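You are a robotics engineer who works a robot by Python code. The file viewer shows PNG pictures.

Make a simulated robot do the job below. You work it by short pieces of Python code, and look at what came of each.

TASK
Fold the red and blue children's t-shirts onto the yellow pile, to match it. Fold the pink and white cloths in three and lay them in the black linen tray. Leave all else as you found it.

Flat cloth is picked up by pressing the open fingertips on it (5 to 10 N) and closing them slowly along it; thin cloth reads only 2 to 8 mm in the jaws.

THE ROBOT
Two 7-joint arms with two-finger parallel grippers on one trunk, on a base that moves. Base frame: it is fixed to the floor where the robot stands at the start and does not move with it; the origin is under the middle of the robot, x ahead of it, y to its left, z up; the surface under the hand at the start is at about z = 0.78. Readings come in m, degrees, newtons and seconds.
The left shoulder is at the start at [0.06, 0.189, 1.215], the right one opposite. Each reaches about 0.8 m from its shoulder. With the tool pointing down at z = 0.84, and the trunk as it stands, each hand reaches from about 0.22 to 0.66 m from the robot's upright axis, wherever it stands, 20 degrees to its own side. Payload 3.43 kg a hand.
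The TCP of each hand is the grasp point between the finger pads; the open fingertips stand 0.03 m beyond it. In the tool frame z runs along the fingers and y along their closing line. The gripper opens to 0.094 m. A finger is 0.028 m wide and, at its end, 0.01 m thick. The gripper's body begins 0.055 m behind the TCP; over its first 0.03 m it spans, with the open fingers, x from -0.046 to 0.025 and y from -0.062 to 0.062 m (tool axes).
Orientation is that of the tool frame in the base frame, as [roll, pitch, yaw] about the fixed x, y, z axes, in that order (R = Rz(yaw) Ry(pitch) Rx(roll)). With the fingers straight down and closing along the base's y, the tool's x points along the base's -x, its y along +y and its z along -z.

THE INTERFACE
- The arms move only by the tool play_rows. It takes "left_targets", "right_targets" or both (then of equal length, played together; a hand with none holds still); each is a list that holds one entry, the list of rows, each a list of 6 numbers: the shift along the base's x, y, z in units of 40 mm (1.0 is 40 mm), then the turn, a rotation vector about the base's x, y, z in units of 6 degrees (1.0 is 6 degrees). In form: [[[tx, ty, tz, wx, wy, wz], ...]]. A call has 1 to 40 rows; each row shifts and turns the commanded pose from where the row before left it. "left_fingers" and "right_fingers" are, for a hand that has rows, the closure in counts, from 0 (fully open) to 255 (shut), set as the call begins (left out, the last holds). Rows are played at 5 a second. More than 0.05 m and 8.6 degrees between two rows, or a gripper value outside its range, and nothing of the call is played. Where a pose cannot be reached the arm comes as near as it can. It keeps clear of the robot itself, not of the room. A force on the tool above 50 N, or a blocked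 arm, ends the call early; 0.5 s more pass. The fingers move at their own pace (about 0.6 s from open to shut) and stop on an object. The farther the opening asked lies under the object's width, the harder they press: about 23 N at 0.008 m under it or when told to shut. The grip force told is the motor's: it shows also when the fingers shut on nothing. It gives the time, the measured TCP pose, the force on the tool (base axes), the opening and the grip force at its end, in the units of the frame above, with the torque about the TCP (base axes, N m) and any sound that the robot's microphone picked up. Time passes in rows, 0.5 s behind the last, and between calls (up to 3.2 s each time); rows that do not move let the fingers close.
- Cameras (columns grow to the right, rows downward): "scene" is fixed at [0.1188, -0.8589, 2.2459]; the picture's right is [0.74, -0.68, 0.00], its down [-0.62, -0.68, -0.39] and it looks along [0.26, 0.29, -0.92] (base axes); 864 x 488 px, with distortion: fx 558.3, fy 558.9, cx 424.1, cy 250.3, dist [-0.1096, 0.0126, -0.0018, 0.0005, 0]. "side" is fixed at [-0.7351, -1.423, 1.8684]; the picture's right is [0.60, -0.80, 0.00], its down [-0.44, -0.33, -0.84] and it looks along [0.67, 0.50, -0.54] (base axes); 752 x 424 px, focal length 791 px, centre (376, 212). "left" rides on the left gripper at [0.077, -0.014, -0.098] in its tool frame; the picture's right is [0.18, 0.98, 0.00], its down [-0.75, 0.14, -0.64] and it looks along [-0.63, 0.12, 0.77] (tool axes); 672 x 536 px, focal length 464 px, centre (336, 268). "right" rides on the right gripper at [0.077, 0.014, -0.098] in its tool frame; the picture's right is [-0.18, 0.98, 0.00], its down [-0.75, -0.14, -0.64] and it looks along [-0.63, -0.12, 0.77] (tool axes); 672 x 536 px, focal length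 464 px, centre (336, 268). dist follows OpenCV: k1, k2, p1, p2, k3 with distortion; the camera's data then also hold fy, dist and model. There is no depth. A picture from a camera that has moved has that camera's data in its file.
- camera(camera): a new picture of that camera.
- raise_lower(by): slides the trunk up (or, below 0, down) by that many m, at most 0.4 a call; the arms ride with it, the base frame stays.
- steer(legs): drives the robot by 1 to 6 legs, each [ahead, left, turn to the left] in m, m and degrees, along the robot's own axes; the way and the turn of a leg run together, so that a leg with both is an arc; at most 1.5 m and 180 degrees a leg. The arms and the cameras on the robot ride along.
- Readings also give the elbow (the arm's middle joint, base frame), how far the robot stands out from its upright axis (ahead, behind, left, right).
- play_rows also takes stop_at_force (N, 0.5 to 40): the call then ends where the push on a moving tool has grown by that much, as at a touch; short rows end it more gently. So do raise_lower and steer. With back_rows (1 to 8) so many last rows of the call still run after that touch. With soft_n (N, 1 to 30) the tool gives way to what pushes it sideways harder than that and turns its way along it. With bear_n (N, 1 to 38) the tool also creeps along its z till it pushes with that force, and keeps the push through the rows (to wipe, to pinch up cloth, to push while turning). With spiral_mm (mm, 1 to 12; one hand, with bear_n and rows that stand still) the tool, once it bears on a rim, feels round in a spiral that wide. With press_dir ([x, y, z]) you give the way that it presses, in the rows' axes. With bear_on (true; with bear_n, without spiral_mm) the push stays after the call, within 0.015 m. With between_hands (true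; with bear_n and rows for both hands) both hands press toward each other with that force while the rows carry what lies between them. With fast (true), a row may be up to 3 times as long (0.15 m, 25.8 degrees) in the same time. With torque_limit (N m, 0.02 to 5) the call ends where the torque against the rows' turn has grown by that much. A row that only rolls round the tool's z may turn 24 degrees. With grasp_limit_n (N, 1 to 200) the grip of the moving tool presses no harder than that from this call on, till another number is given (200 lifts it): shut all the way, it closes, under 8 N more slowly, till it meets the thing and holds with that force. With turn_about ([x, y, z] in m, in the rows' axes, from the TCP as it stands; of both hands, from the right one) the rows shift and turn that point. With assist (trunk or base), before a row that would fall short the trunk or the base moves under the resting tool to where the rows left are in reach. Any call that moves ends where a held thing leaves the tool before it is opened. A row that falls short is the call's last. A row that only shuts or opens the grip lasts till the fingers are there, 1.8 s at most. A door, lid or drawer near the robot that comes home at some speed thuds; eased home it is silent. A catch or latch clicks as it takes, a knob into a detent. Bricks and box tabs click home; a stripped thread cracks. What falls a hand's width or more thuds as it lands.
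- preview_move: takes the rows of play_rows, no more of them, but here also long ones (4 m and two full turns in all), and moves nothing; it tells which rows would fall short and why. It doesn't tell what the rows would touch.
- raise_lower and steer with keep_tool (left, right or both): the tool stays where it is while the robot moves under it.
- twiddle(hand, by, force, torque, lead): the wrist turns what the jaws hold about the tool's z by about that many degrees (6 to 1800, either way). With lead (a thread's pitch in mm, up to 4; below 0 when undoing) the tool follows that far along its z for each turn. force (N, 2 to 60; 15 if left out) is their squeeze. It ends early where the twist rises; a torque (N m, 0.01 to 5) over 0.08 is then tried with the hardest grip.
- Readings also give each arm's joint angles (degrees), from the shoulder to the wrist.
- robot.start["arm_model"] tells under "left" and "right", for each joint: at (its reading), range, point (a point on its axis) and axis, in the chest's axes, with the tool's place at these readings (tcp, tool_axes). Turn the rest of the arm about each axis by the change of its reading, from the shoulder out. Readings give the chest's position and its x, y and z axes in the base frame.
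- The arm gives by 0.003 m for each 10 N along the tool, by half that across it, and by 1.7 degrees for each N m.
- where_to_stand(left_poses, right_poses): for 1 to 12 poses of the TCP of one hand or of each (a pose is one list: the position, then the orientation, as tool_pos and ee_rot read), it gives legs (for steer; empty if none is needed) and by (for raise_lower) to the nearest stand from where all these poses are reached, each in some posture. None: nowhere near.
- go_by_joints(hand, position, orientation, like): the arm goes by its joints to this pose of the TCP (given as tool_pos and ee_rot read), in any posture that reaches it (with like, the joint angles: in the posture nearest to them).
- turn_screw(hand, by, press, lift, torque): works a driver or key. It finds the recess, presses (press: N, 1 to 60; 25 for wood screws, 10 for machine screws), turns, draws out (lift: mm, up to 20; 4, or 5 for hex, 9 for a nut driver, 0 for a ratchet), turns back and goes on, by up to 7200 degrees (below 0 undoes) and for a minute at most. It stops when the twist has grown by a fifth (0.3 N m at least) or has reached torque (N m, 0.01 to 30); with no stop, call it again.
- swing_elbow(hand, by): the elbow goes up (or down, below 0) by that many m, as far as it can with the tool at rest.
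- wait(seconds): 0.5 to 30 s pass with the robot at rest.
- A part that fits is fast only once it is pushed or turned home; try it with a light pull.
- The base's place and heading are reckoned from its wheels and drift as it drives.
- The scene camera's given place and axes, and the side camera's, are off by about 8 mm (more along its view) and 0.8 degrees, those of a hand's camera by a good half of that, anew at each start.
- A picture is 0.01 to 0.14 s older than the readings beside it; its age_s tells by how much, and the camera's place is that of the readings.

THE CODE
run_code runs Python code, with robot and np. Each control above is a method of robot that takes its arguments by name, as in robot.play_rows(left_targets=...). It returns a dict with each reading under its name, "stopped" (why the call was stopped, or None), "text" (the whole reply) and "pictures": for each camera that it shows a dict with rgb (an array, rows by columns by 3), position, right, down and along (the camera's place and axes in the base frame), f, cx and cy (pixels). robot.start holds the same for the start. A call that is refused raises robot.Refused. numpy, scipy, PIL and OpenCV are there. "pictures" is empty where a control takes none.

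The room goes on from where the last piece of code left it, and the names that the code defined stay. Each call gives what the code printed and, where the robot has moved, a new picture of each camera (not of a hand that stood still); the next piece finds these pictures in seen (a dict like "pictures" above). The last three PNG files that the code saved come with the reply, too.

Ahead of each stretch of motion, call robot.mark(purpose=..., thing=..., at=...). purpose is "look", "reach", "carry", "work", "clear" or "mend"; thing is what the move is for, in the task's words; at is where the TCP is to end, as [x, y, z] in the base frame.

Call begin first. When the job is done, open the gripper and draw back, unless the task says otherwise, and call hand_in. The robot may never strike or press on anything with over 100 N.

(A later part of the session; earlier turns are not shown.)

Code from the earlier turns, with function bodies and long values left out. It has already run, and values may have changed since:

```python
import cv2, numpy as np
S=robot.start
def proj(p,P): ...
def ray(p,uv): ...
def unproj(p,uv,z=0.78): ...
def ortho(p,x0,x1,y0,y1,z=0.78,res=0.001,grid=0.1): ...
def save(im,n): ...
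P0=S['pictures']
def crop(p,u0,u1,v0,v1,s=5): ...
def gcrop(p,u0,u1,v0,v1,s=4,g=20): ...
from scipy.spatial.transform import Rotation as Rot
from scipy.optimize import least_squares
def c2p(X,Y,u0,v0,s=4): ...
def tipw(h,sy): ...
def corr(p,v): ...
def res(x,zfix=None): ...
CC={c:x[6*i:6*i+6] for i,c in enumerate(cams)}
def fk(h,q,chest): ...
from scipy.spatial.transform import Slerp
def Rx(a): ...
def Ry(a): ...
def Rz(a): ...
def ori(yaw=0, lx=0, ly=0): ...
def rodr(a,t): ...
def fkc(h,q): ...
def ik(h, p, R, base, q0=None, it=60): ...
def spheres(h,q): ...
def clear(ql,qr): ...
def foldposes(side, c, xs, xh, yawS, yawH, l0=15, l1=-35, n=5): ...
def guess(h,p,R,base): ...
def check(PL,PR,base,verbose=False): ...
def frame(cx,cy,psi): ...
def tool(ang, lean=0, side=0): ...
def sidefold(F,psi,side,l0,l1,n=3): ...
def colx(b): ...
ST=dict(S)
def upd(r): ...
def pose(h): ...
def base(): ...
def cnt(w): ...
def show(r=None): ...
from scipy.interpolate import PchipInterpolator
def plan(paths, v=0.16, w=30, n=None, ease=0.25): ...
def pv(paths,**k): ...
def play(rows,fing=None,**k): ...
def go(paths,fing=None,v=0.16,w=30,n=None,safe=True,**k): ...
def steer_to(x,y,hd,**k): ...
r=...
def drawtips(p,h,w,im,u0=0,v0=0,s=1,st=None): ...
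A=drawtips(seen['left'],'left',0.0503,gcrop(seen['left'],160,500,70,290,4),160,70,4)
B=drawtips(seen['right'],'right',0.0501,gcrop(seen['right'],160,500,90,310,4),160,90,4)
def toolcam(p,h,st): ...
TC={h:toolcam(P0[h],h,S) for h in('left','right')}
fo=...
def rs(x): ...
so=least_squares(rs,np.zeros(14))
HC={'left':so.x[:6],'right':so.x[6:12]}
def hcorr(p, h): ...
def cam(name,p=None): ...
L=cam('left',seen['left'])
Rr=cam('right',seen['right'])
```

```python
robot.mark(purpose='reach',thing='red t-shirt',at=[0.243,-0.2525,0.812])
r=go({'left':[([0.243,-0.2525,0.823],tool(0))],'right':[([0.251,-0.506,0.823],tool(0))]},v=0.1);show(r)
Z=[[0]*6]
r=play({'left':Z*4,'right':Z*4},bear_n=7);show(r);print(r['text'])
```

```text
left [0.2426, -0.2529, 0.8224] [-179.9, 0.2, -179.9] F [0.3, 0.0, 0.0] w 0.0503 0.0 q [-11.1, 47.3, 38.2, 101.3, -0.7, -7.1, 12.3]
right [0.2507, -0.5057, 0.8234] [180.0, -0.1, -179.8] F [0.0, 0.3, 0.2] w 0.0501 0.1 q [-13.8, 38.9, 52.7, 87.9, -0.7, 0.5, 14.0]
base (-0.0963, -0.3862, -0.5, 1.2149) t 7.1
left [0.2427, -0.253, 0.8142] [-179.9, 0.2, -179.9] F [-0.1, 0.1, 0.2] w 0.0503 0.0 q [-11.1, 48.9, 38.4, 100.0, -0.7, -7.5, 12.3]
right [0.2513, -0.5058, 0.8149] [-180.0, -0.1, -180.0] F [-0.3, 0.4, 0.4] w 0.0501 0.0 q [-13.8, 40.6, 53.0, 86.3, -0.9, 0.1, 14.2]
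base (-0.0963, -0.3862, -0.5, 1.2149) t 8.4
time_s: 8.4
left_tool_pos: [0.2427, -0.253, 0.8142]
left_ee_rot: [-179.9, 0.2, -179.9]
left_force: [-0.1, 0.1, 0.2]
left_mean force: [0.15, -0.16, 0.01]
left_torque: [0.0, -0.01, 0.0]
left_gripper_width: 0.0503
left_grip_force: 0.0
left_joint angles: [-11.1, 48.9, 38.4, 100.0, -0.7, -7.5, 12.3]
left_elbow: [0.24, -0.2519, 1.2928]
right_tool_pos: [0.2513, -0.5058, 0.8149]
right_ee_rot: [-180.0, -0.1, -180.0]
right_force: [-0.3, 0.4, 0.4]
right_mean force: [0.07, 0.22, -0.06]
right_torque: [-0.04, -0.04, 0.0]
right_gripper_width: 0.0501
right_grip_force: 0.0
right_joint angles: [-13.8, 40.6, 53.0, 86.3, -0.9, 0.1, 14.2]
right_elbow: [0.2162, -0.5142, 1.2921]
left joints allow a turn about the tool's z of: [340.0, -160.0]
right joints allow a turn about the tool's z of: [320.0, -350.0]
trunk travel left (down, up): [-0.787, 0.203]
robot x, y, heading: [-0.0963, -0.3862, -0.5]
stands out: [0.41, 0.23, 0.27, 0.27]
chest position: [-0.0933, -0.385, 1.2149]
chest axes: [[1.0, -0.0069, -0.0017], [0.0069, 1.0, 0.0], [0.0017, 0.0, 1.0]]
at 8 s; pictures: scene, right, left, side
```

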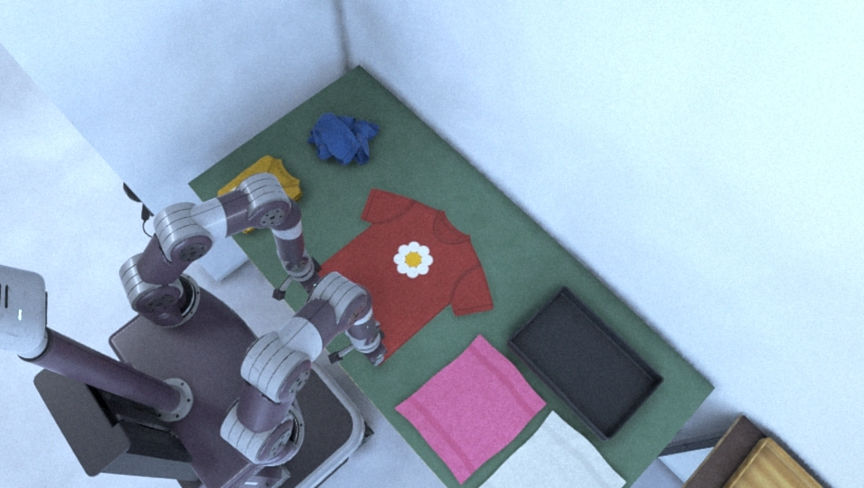

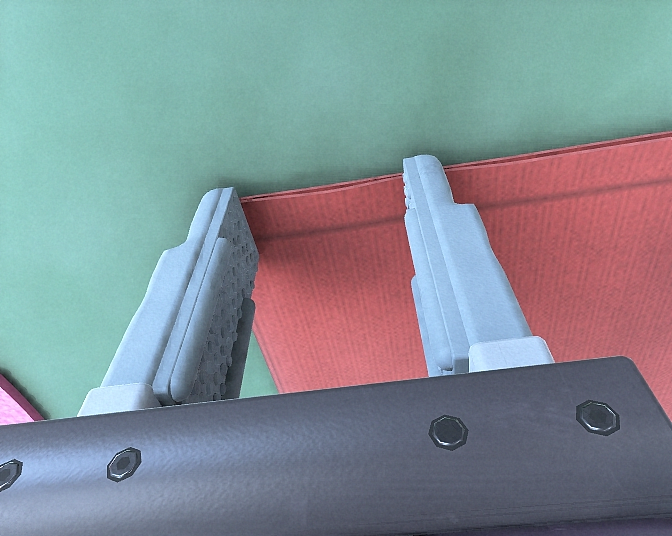

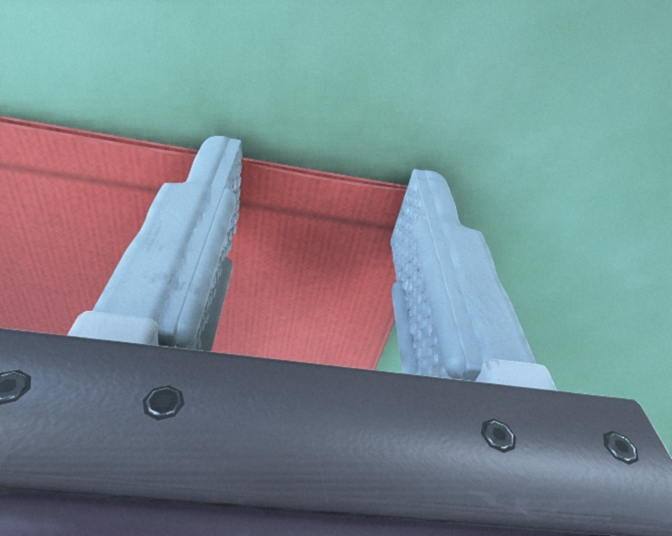

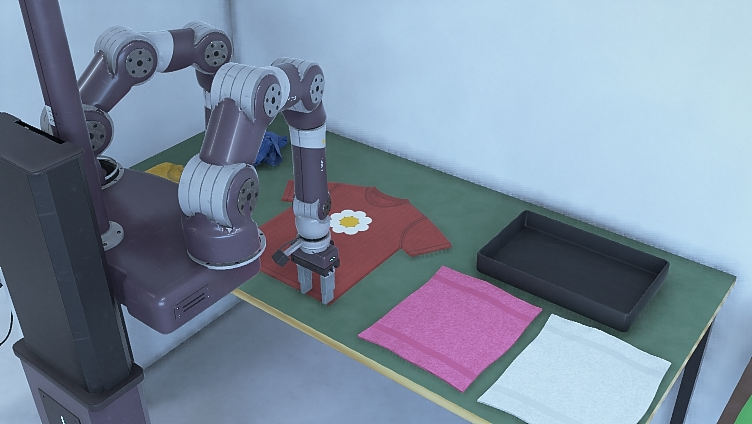

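```python
r=play({'left':Z*6,'right':Z*6},bear_n=7);show(r);print(r['left_mean force'],r['right_mean force'])
```

```text
left [0.2425, -0.2525, 0.8116] [-179.9, 0.3, -179.9] F [0.4, 0.4, 7.2] w 0.0501 0.0 q [-11.1, 49.4, 38.5, 99.5, -0.3, -7.7, 11.9]
right [0.251, -0.5056, 0.8136] [180.0, 0.0, 179.7] F [0.1, 0.0, 5.3] w 0.0501 0.0 q [-13.8, 41.2, 52.6, 86.4, -0.7, -0.2, 14.5]
base (-0.0963, -0.3862, -0.5, 1.215) t 9.7
[0.45, 0.15, 4.51] [-0.11, 0.36, 5.05]
at 10 s; pictures: scene, side
```

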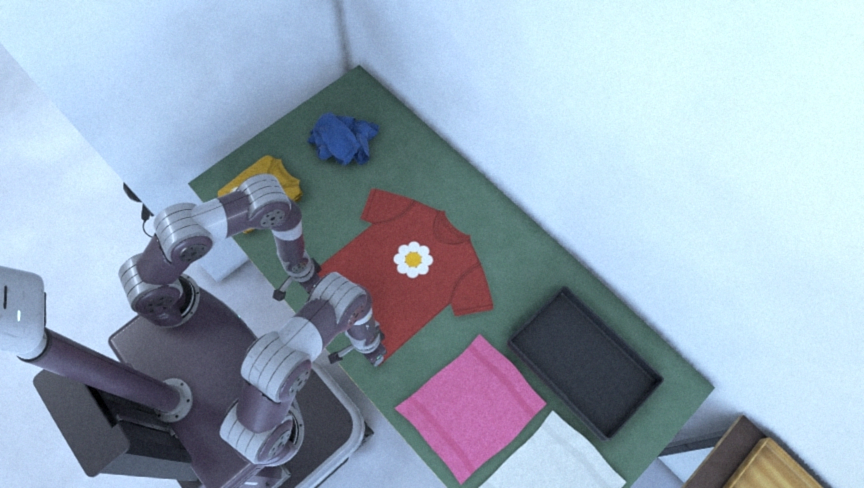

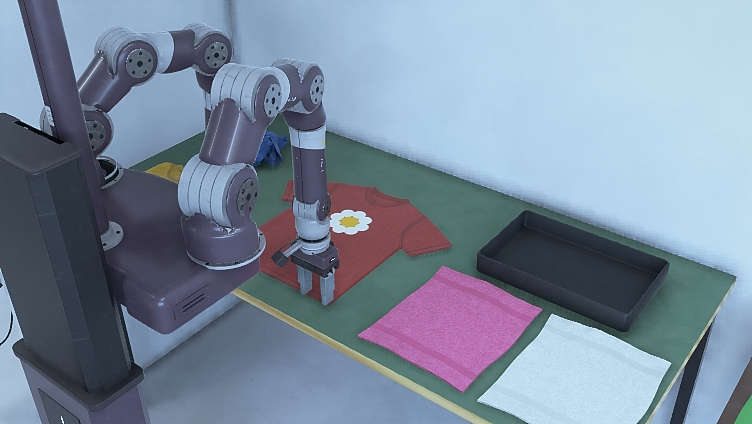

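```python
robot.mark(purpose='work',thing='red t-shirt',at=[0.243,-0.274,0.812])
d=0.021/0.04
r=play({'left':[[0,-d/2,0,0,0,0]]*2+Z*4,'right':[[0,d/2,0,0,0,0]]*2+Z*4},{'left':255,'right':255},bear_n=7,grasp_limit_n=25);show(r)
```

```text
left [0.2424, -0.2739, 0.8114] [179.9, 0.1, -179.8] F [-0.4, -0.9, 8.5] w 0.0042 8.9 q [-15.3, 49.8, 37.9, 98.6, 1.2, -6.5, 14.8]
right [0.2508, -0.4848, 0.8137] [180.0, -0.2, 179.7] F [0.0, -0.9, 5.0] w 0.0042 8.5 q [-17.7, 41.6, 52.1, 85.2, 1.7, 1.2, 15.9]
base (-0.0964, -0.3862, -0.5, 1.2151) t 11.1
at 12 s; pictures: scene, right, left, side
```

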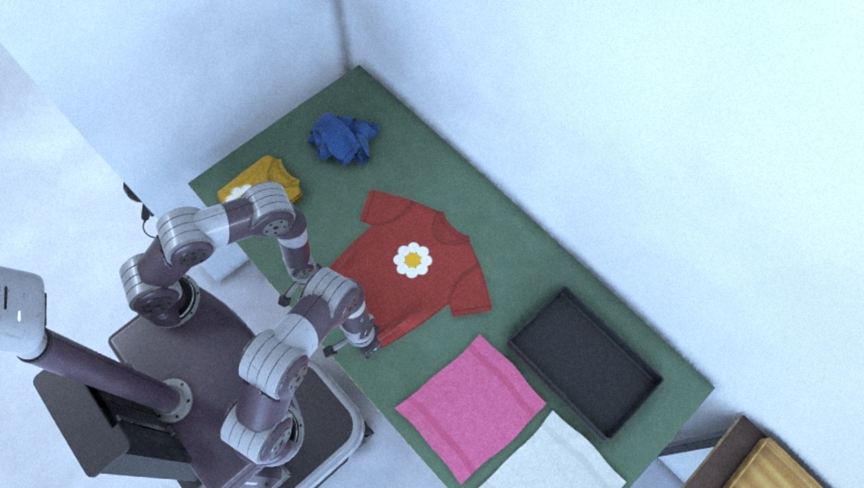

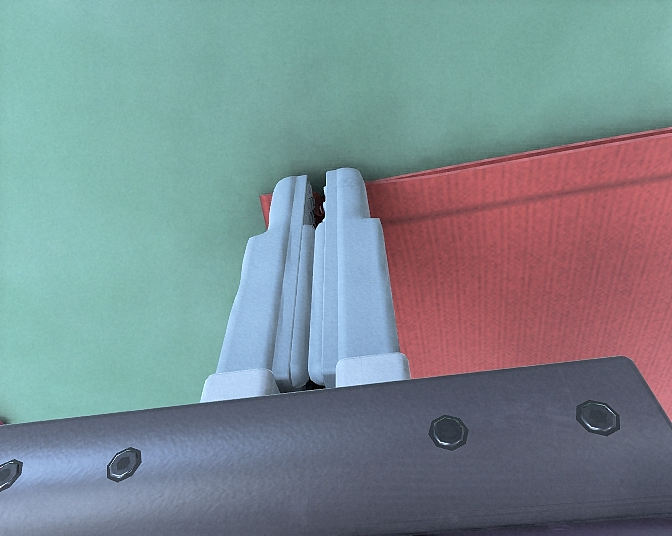

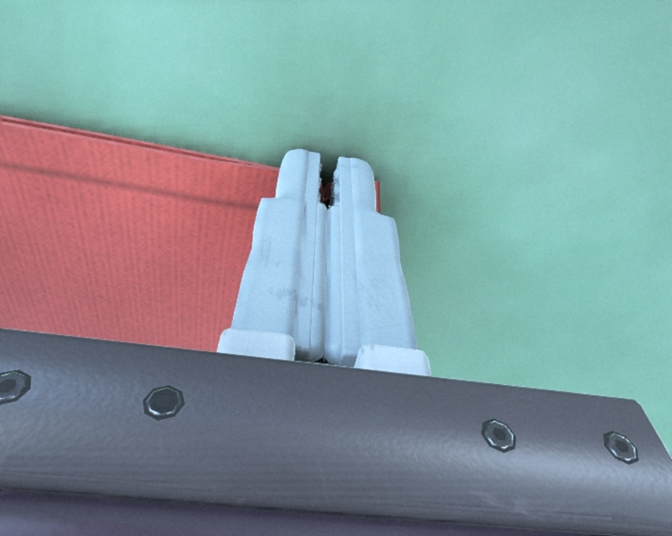

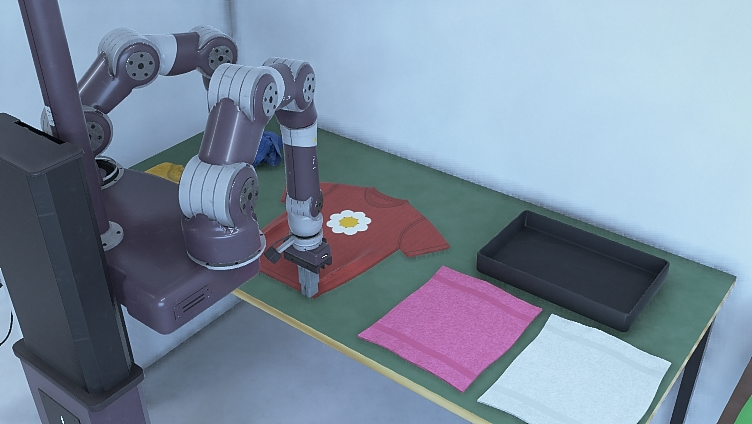

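```python
robot.mark(purpose='work',thing='red t-shirt',at=[0.24,-0.245,1.26])
r=go({'left':[([0.2424,-0.274,0.86],tool(0)),([0.2424,-0.266,1.02],tool(0,4))],'right':[([0.2508,-0.485,0.862],tool(0)),([0.2508,-0.477,1.022],tool(0,4))]},v=0.14);show(r)
```

```text
left [0.2423, -0.2654, 1.0182] [-179.8, 3.9, 179.6] F [-0.1, -0.1, -0.3] w 0.004 8.5 q [-14.2, 10.8, 28.2, 123.8, -3.3, 13.3, 17.4]
right [0.2514, -0.4768, 1.0199] [-179.8, 4.1, -179.7] F [0.0, 0.3, -0.3] w 0.004 8.3 q [-20.2, 1.9, 44.8, 108.6, -4.5, 20.9, 23.7]
base (-0.0964, -0.3862, -0.5, 1.214) t 15.8
at 16 s; pictures: scene, right, left, side
```

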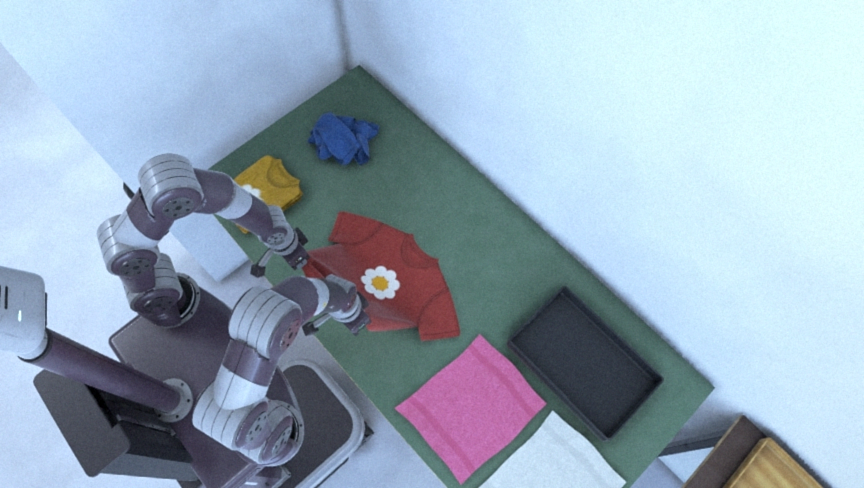

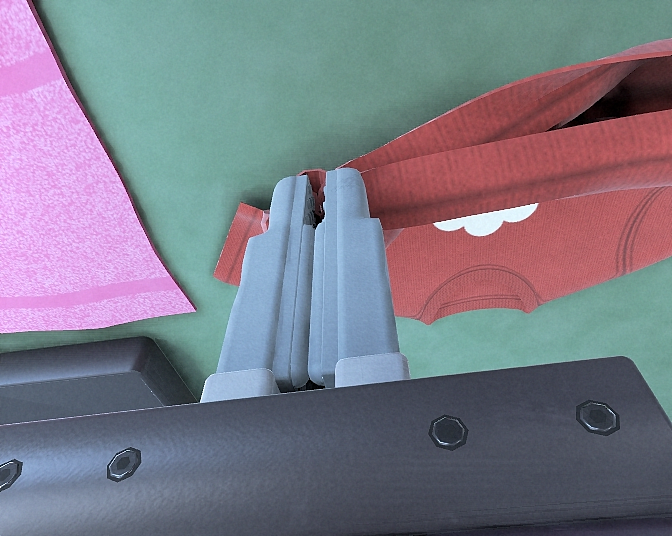

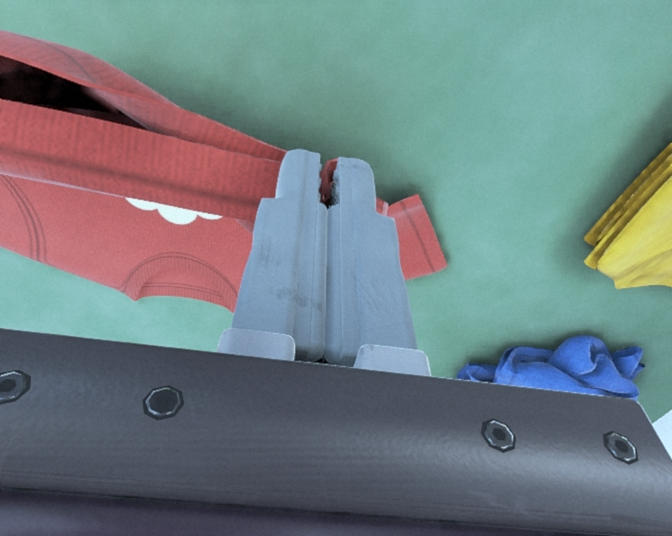

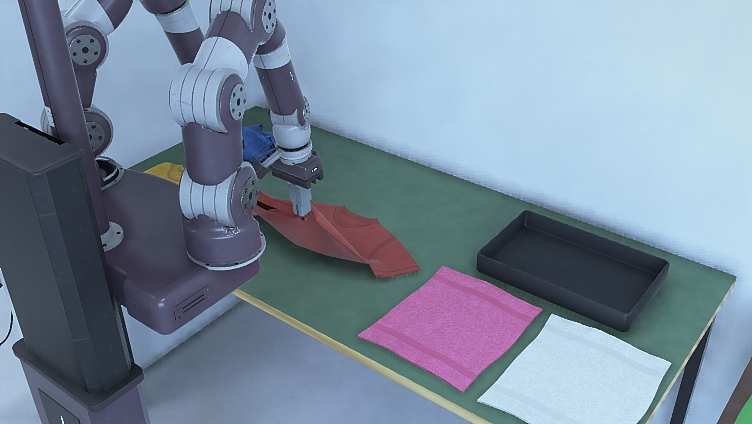

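```python
r=go({'left':[([0.238,-0.24,1.265],tool(0,20))],'right':[([0.246,-0.452,1.267],tool(0,20))]},v=0.14);show(r)
save(gcrop(seen['side'],180,460,0,300,4),'c1.png')
```

```text
left [0.2373, -0.2405, 1.2645] [-179.9, 20.1, -179.5] F [-0.1, -0.3, 0.1] w 0.004 8.6 q [-12.0, -18.7, 4.2, 127.3, -5.8, 47.7, 16.0]
right [0.2455, -0.452, 1.2671] [179.5, 20.3, 179.9] F [-0.3, 0.7, -0.6] w 0.004 8.9 q [-30.2, -11.7, 4.0, 121.1, -12.6, 49.3, 36.6]
base (-0.0963, -0.3862, -0.5, 1.2172) t 19.6
at 20 s; pictures: scene, right, left, side, c1.png
```

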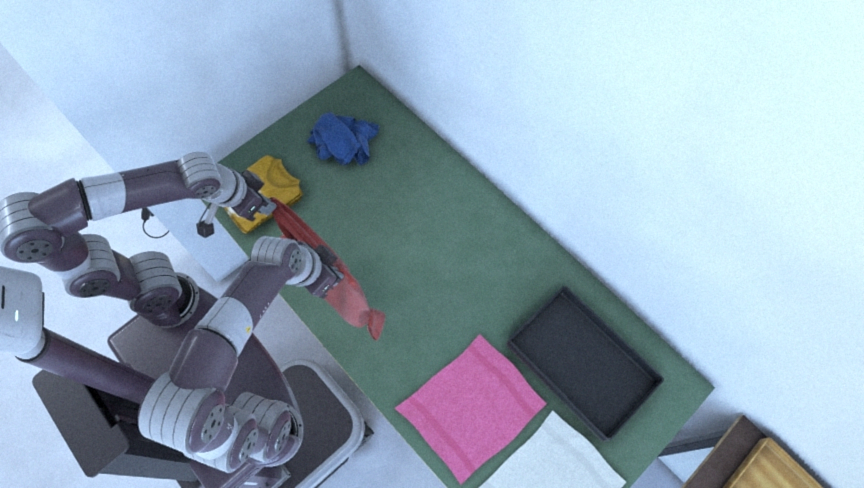

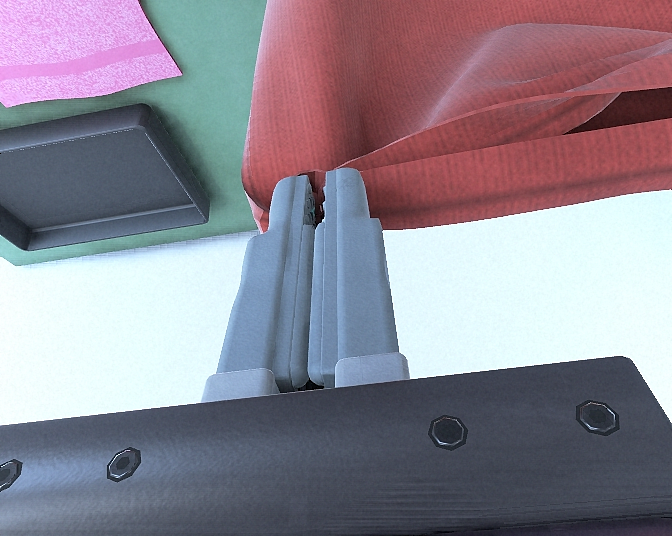

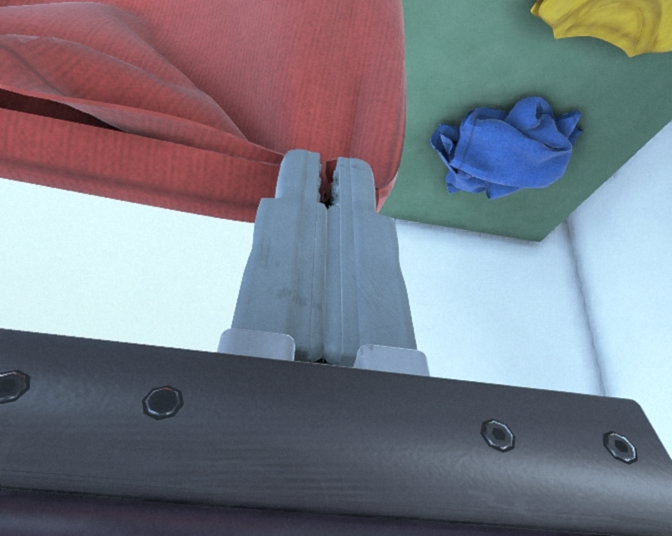

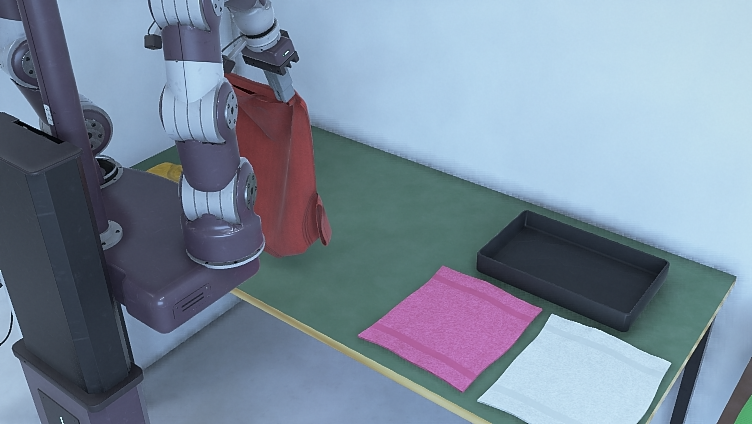

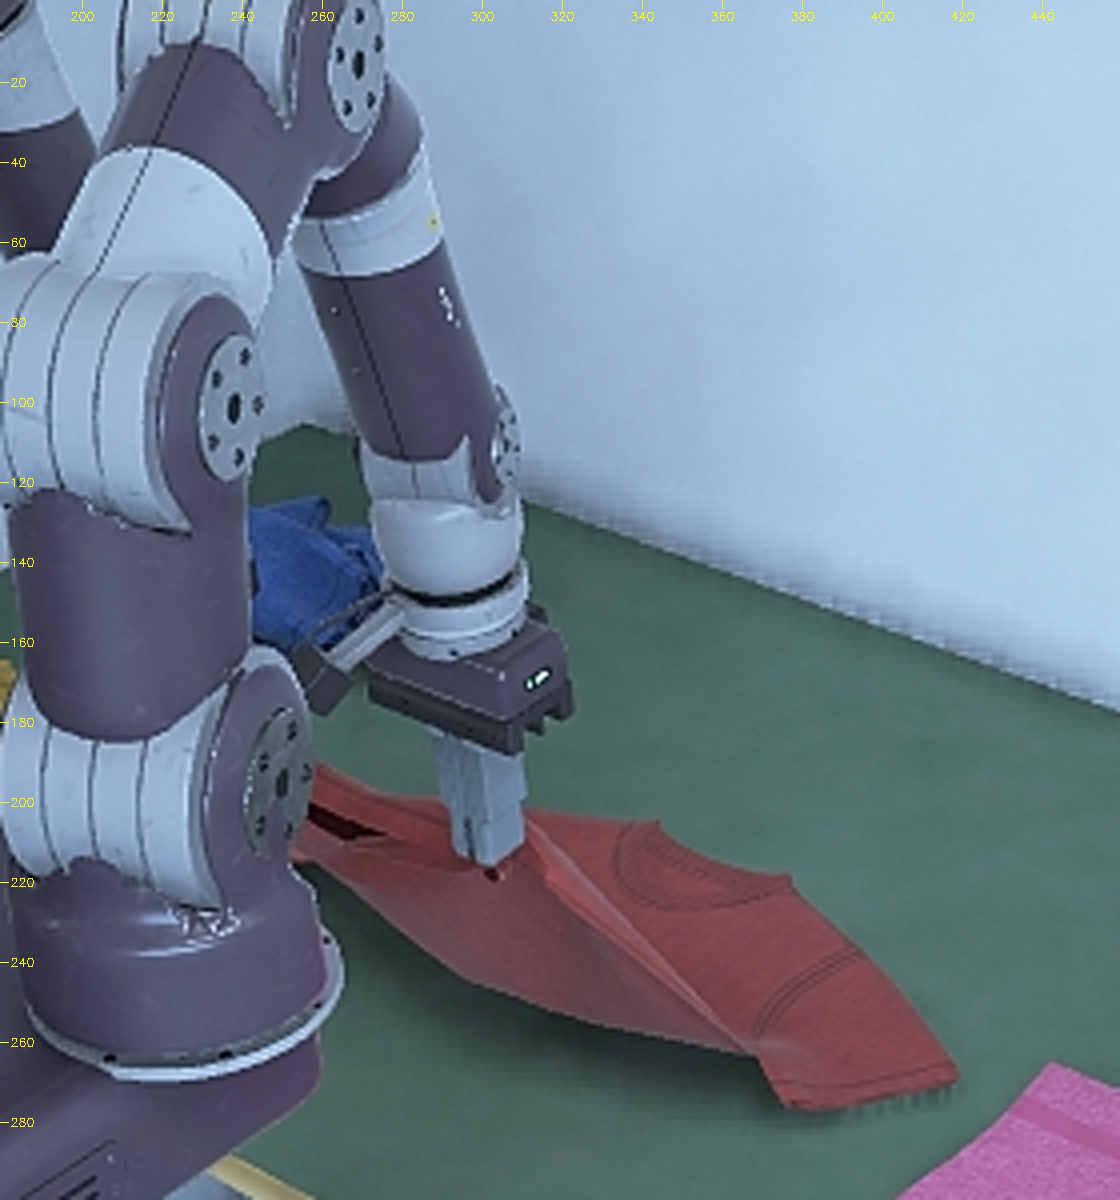

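```python
def tri(*pairs):
    A=np.zeros((3,3));b=np.zeros(3);Ls=[]
    for p,uv in pairs:
        d=ray(p,uv)[0];d/=np.linalg.norm(d);M=np.eye(3)-np.outer(d,d);A+=M;b+=M@p['position'];Ls.append((M,p['position']))
    X=np.linalg.solve(A,b);return np.round(X,4),np.round([np.linalg.norm(M@(X-o)) for M,o in Ls],4)
def avg(name,n=3):
    ps=[cam(name) for _ in range(n)];q=dict(ps[0]);q['rgb']=np.mean([p['rgb'].astype(float) for p in ps],0).astype(np.uint8);return q
sd_=cam('side',seen['side']);sc_=cam('scene',seen['scene'])
save(gcrop(sd_,200,360,50,280,5),'c1.png');save(gcrop(sc_,240,420,170,360,6),'c2.png')
```

```text
at 20 s; pictures: c1.png, c2.png
```

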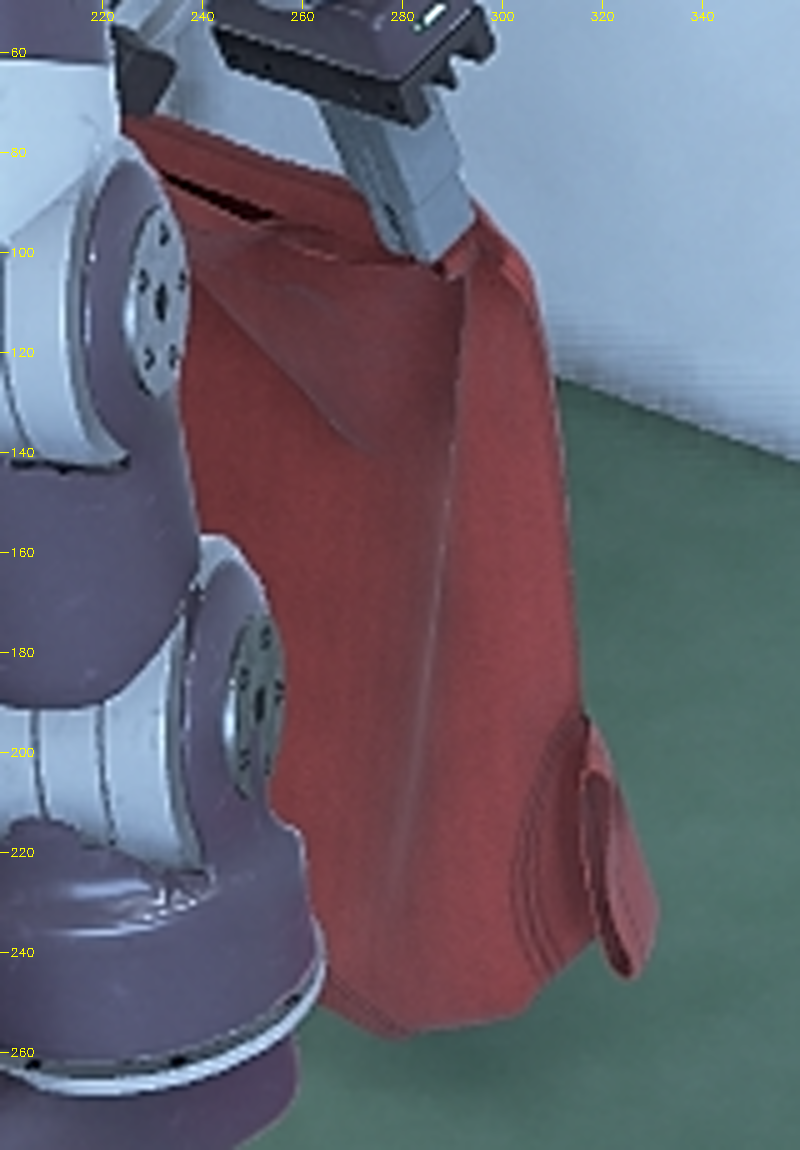

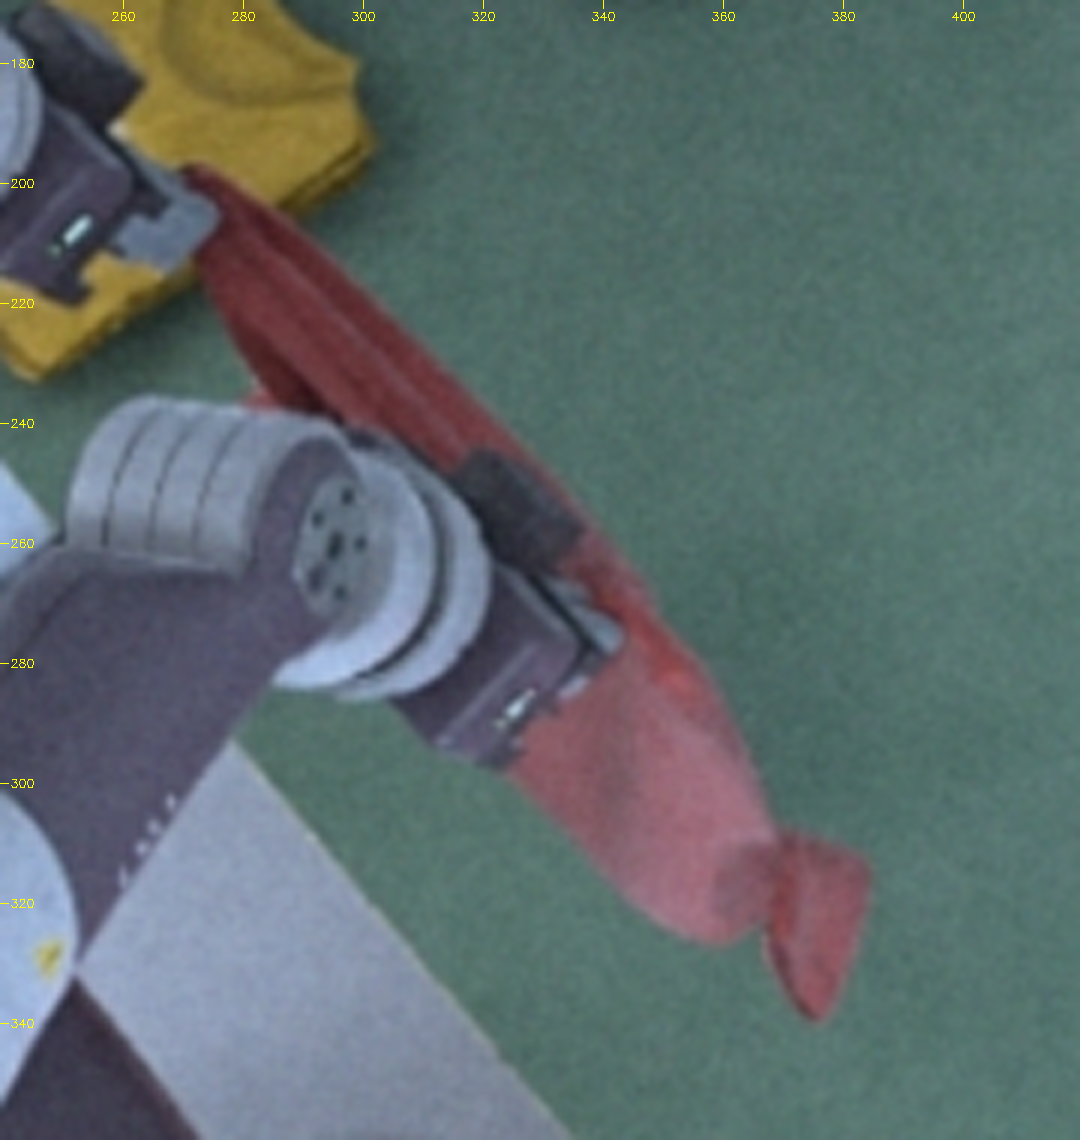

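```python
def onplane(p,uv,axis,val):
    r=ray(p,uv)[0];o=p['position'];return np.round(o+r*(val-o[axis])/r[axis],4)
print(onplane(sd_,(279,257),1,-0.397),onplane(sd_,(279,257),0,0.25),onplane(sd_,(279,257),2,0.785))
print(tri((sd_,(326,245)),(sc_,(376,339))),tri((sd_,(316,193)),(sc_,(369,309))))
P={'left':[([0.275,-0.24,1.243],tool(0,20)),([0.47,-0.24,1.05],tool(0,12))],'right':[([0.283,-0.452,1.245],tool(0,20)),([0.478,-0.452,1.052],tool(0,12))]}
pv(P)
```

```text
[ 0.2515 -0.397   0.8445] [ 0.25   -0.3985  0.846 ] [ 0.3084 -0.3373  0.785 ]
(array([ 0.2759, -0.5145,  0.9127]), array([0.0005, 0.0005])) (array([ 0.2983, -0.4745,  1.0143]), array([0.0001, 0.0001]))
preview 12 every row is in reach
at 22 s; pictures: scene, side
```

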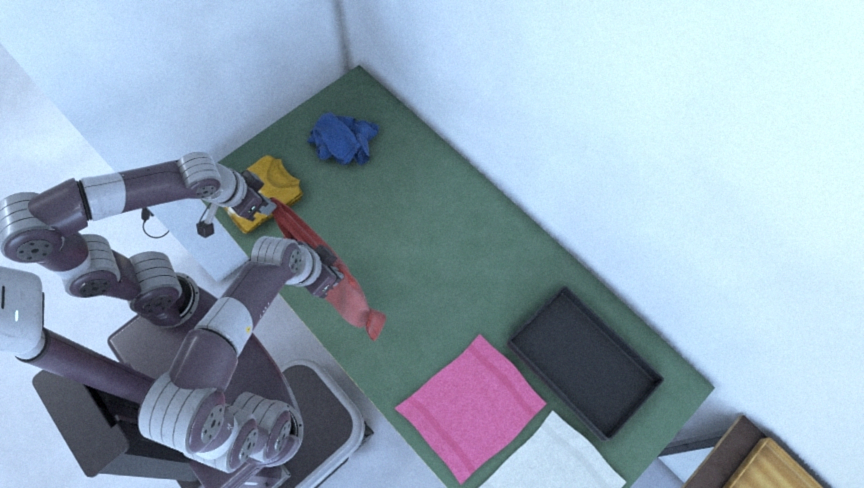

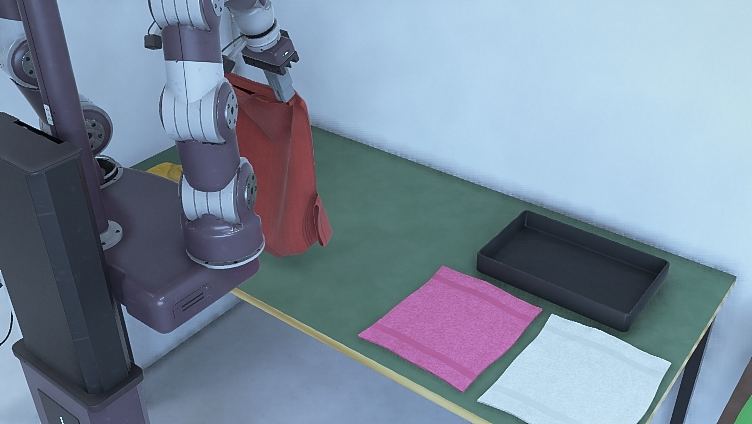

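```python
def both(L,dx=0.008,dy=-0.212,dz=0.002):
    return {'left':[(p,R) for p,R in L],'right':[(np.array(p)+[dx,dy,dz],R) for p,R in L]}
robot.mark(purpose='work',thing='red t-shirt',at=[0.675,-0.24,0.82])
P=both([([0.218,-0.24,1.228],tool(0,18)),([0.272,-0.24,1.2],tool(0,17)),([0.33,-0.24,1.15],tool(0,15)),([0.455,-0.24,1.03],tool(0,8))])
r=go(P,v=0.12);show(r)
```

```text
left [0.4566, -0.2399, 1.0298] [179.9, 8.1, 179.9] F [-0.1, -0.4, -0.1] w 0.004 8.2 q [-5.1, 42.0, 9.7, 85.8, -1.5, 34.3, 6.6]
right [0.4638, -0.4513, 1.0319] [-179.7, 8.0, 180.0] F [-0.4, 0.2, -0.4] w 0.004 8.6 q [-15.1, 45.8, 8.7, 78.5, -3.7, 39.3, 17.5]
base (-0.0963, -0.3862, -0.5, 1.2208) t 26.4
at 26 s; pictures: scene, right, left, side
```

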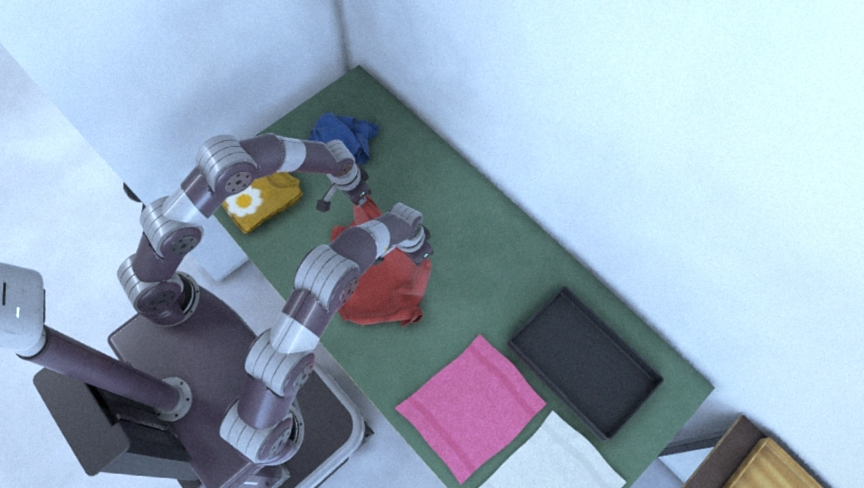

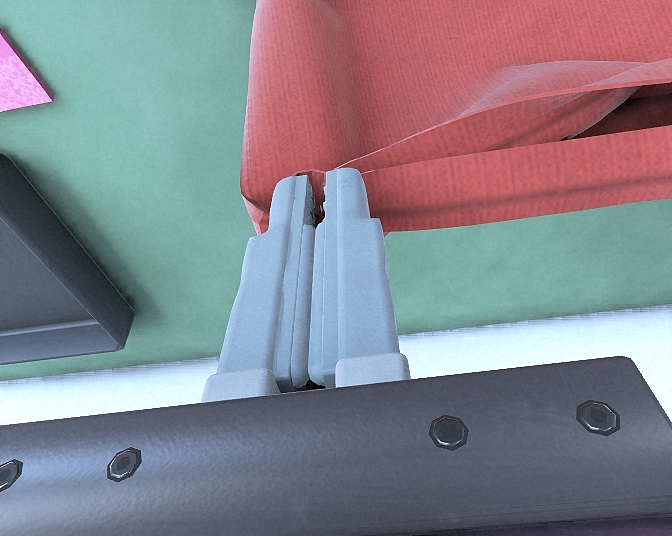

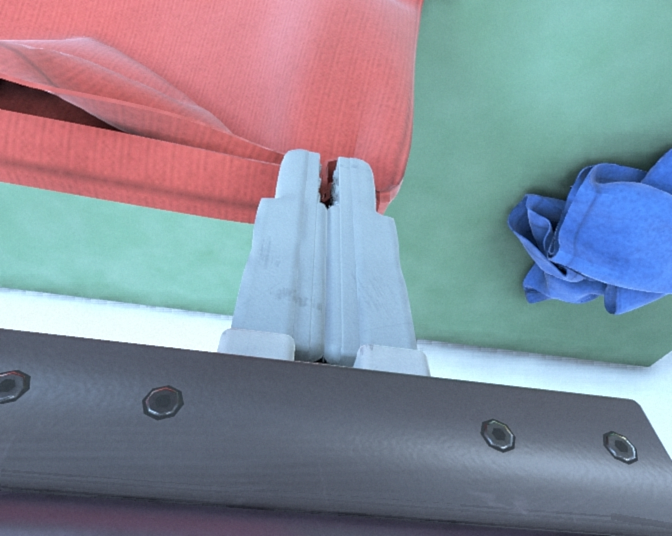

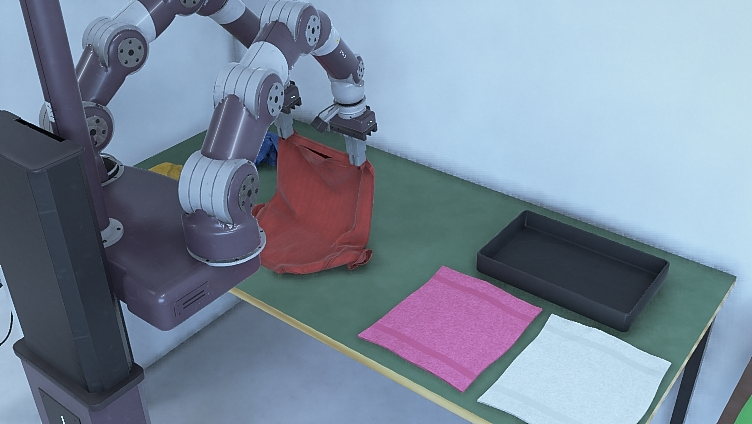

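```python
sd_=avg('side');sc_=avg('scene')
save(gcrop(sd_,230,400,120,290,6),'c1.png');save(gcrop(sc_,300,460,180,345,6),'c2.png')
```

```text
at 26 s; pictures: c1.png, c2.png
```

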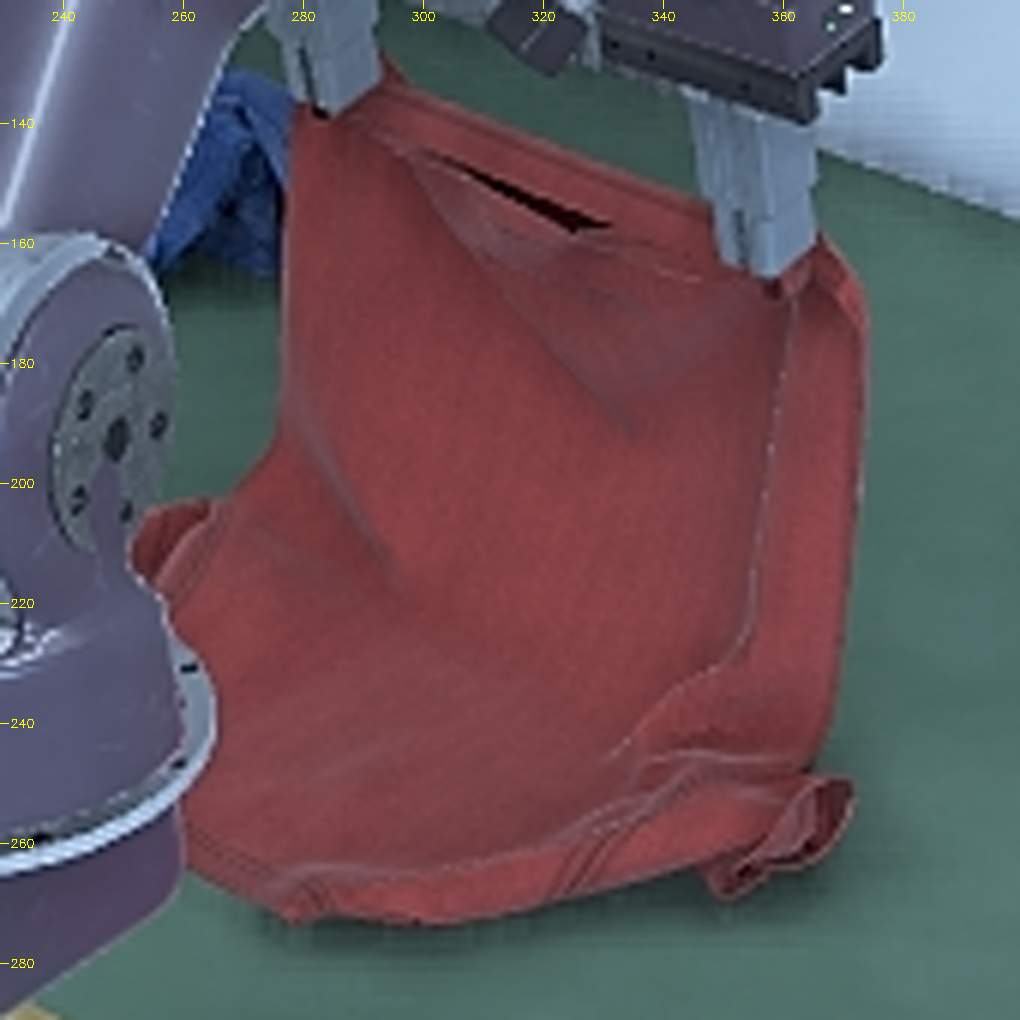

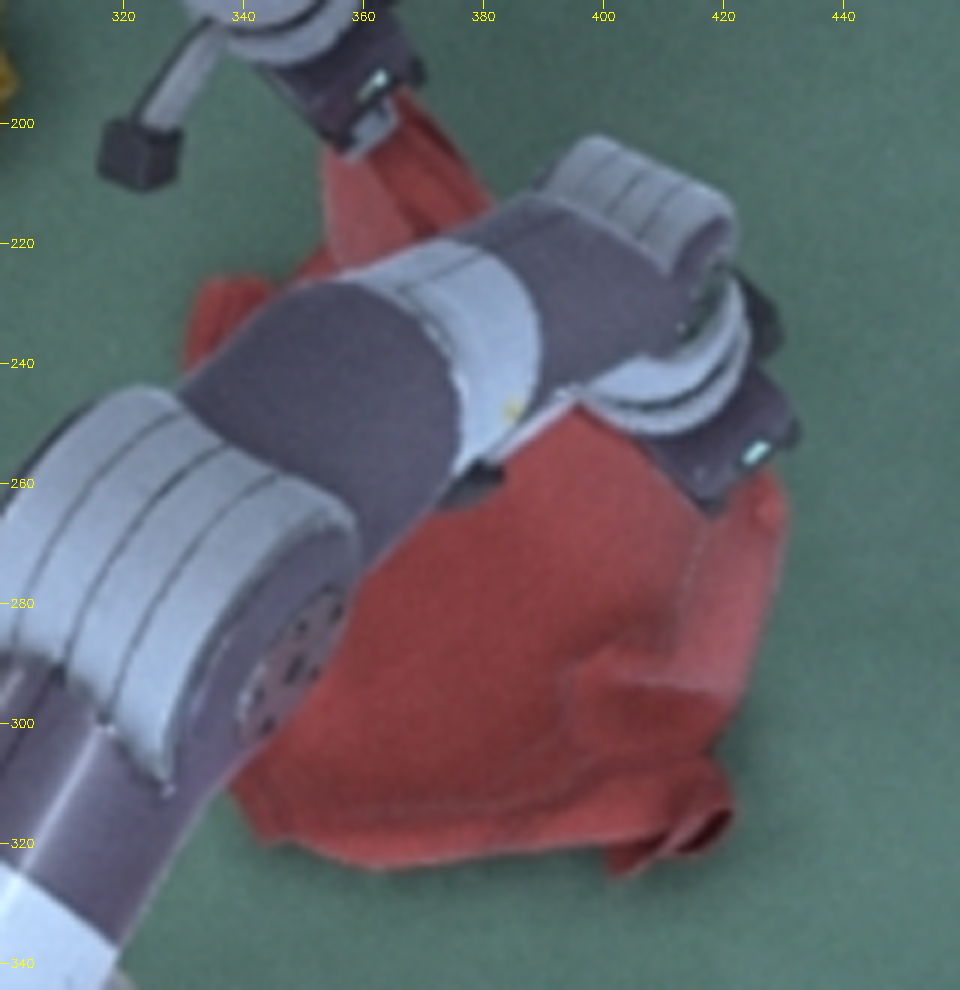

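```python
r=steer_to(0.125,-0.35,0,keep_tool='both');show(r)
P=both([([0.56,-0.24,0.955],tool(0,0)),([0.65,-0.24,0.88],tool(0,-3)),([0.695,-0.24,0.835],tool(0,-3))])
pv(P)
```

```text
left [0.453, -0.2455, 1.0305] [180.0, 8.0, 179.6] F [0.1, 0.0, 0.2] w 0.004 8.5 q [-18.7, 7.9, 29.1, 126.7, -16.3, 9.0, 34.5]
right [0.4589, -0.4569, 1.0325] [-179.7, 8.1, 179.5] F [-0.3, 0.3, -0.3] w 0.004 8.2 q [-19.1, 8.5, 28.7, 125.2, -16.4, 10.5, 35.2]
base (0.1182, -0.352, -0.3, 1.2207) t 31.4
preview 12 every row is in reach
at 32 s; pictures: scene, right, left, side
```

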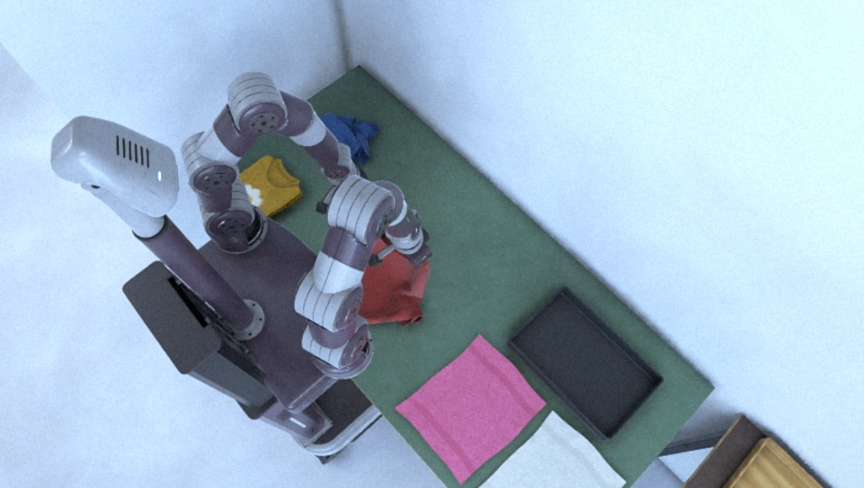

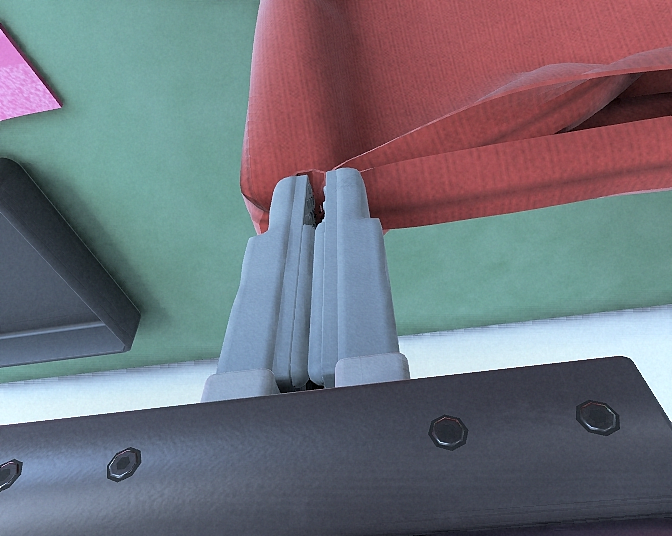

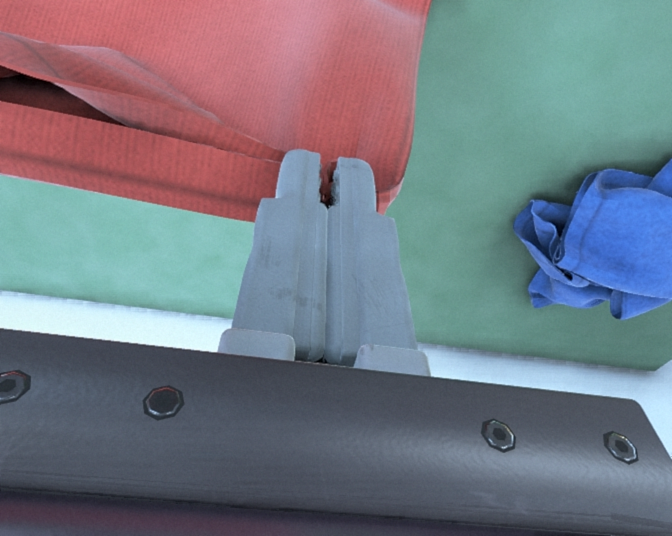

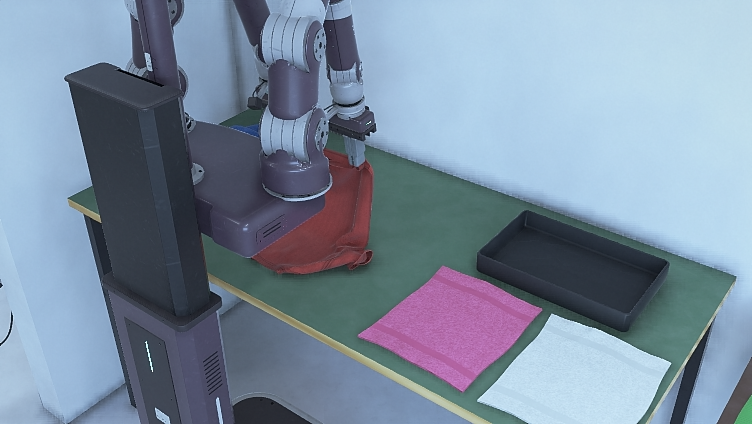

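```python
P=both([([0.56,-0.2455,0.95],tool(0,0)),([0.645,-0.2455,0.88],tool(0,-3)),([0.69,-0.2455,0.838],tool(0,-3))],dx=0.006)
r=go(P,v=0.12);show(r)
sd_=avg('side');sc_=avg('scene')
save(gcrop(sd_,230,460,140,300,6),'c1.png');save(ortho(sc_,0.15,0.85,-0.7,0.0,z=0.786,res=0.0008),'c2.png')
```

```text
left [0.6895, -0.245, 0.8379] [-179.8, -2.8, 179.9] F [-0.2, 0.3, -0.3] w 0.004 7.7 q [-8.8, 79.8, 5.9, 53.5, 0.9, 43.4, 8.3]
right [0.696, -0.4575, 0.8396] [180.0, -3.1, -180.0] F [-0.4, 0.1, 0.0] w 0.004 8.9 q [-9.3, 81.9, 4.9, 49.5, 0.7, 46.6, 8.4]
base (0.1181, -0.3519, -0.3, 1.2208) t 35.0
at 35 s; pictures: scene, right, left, side, c1.png, c2.png
```

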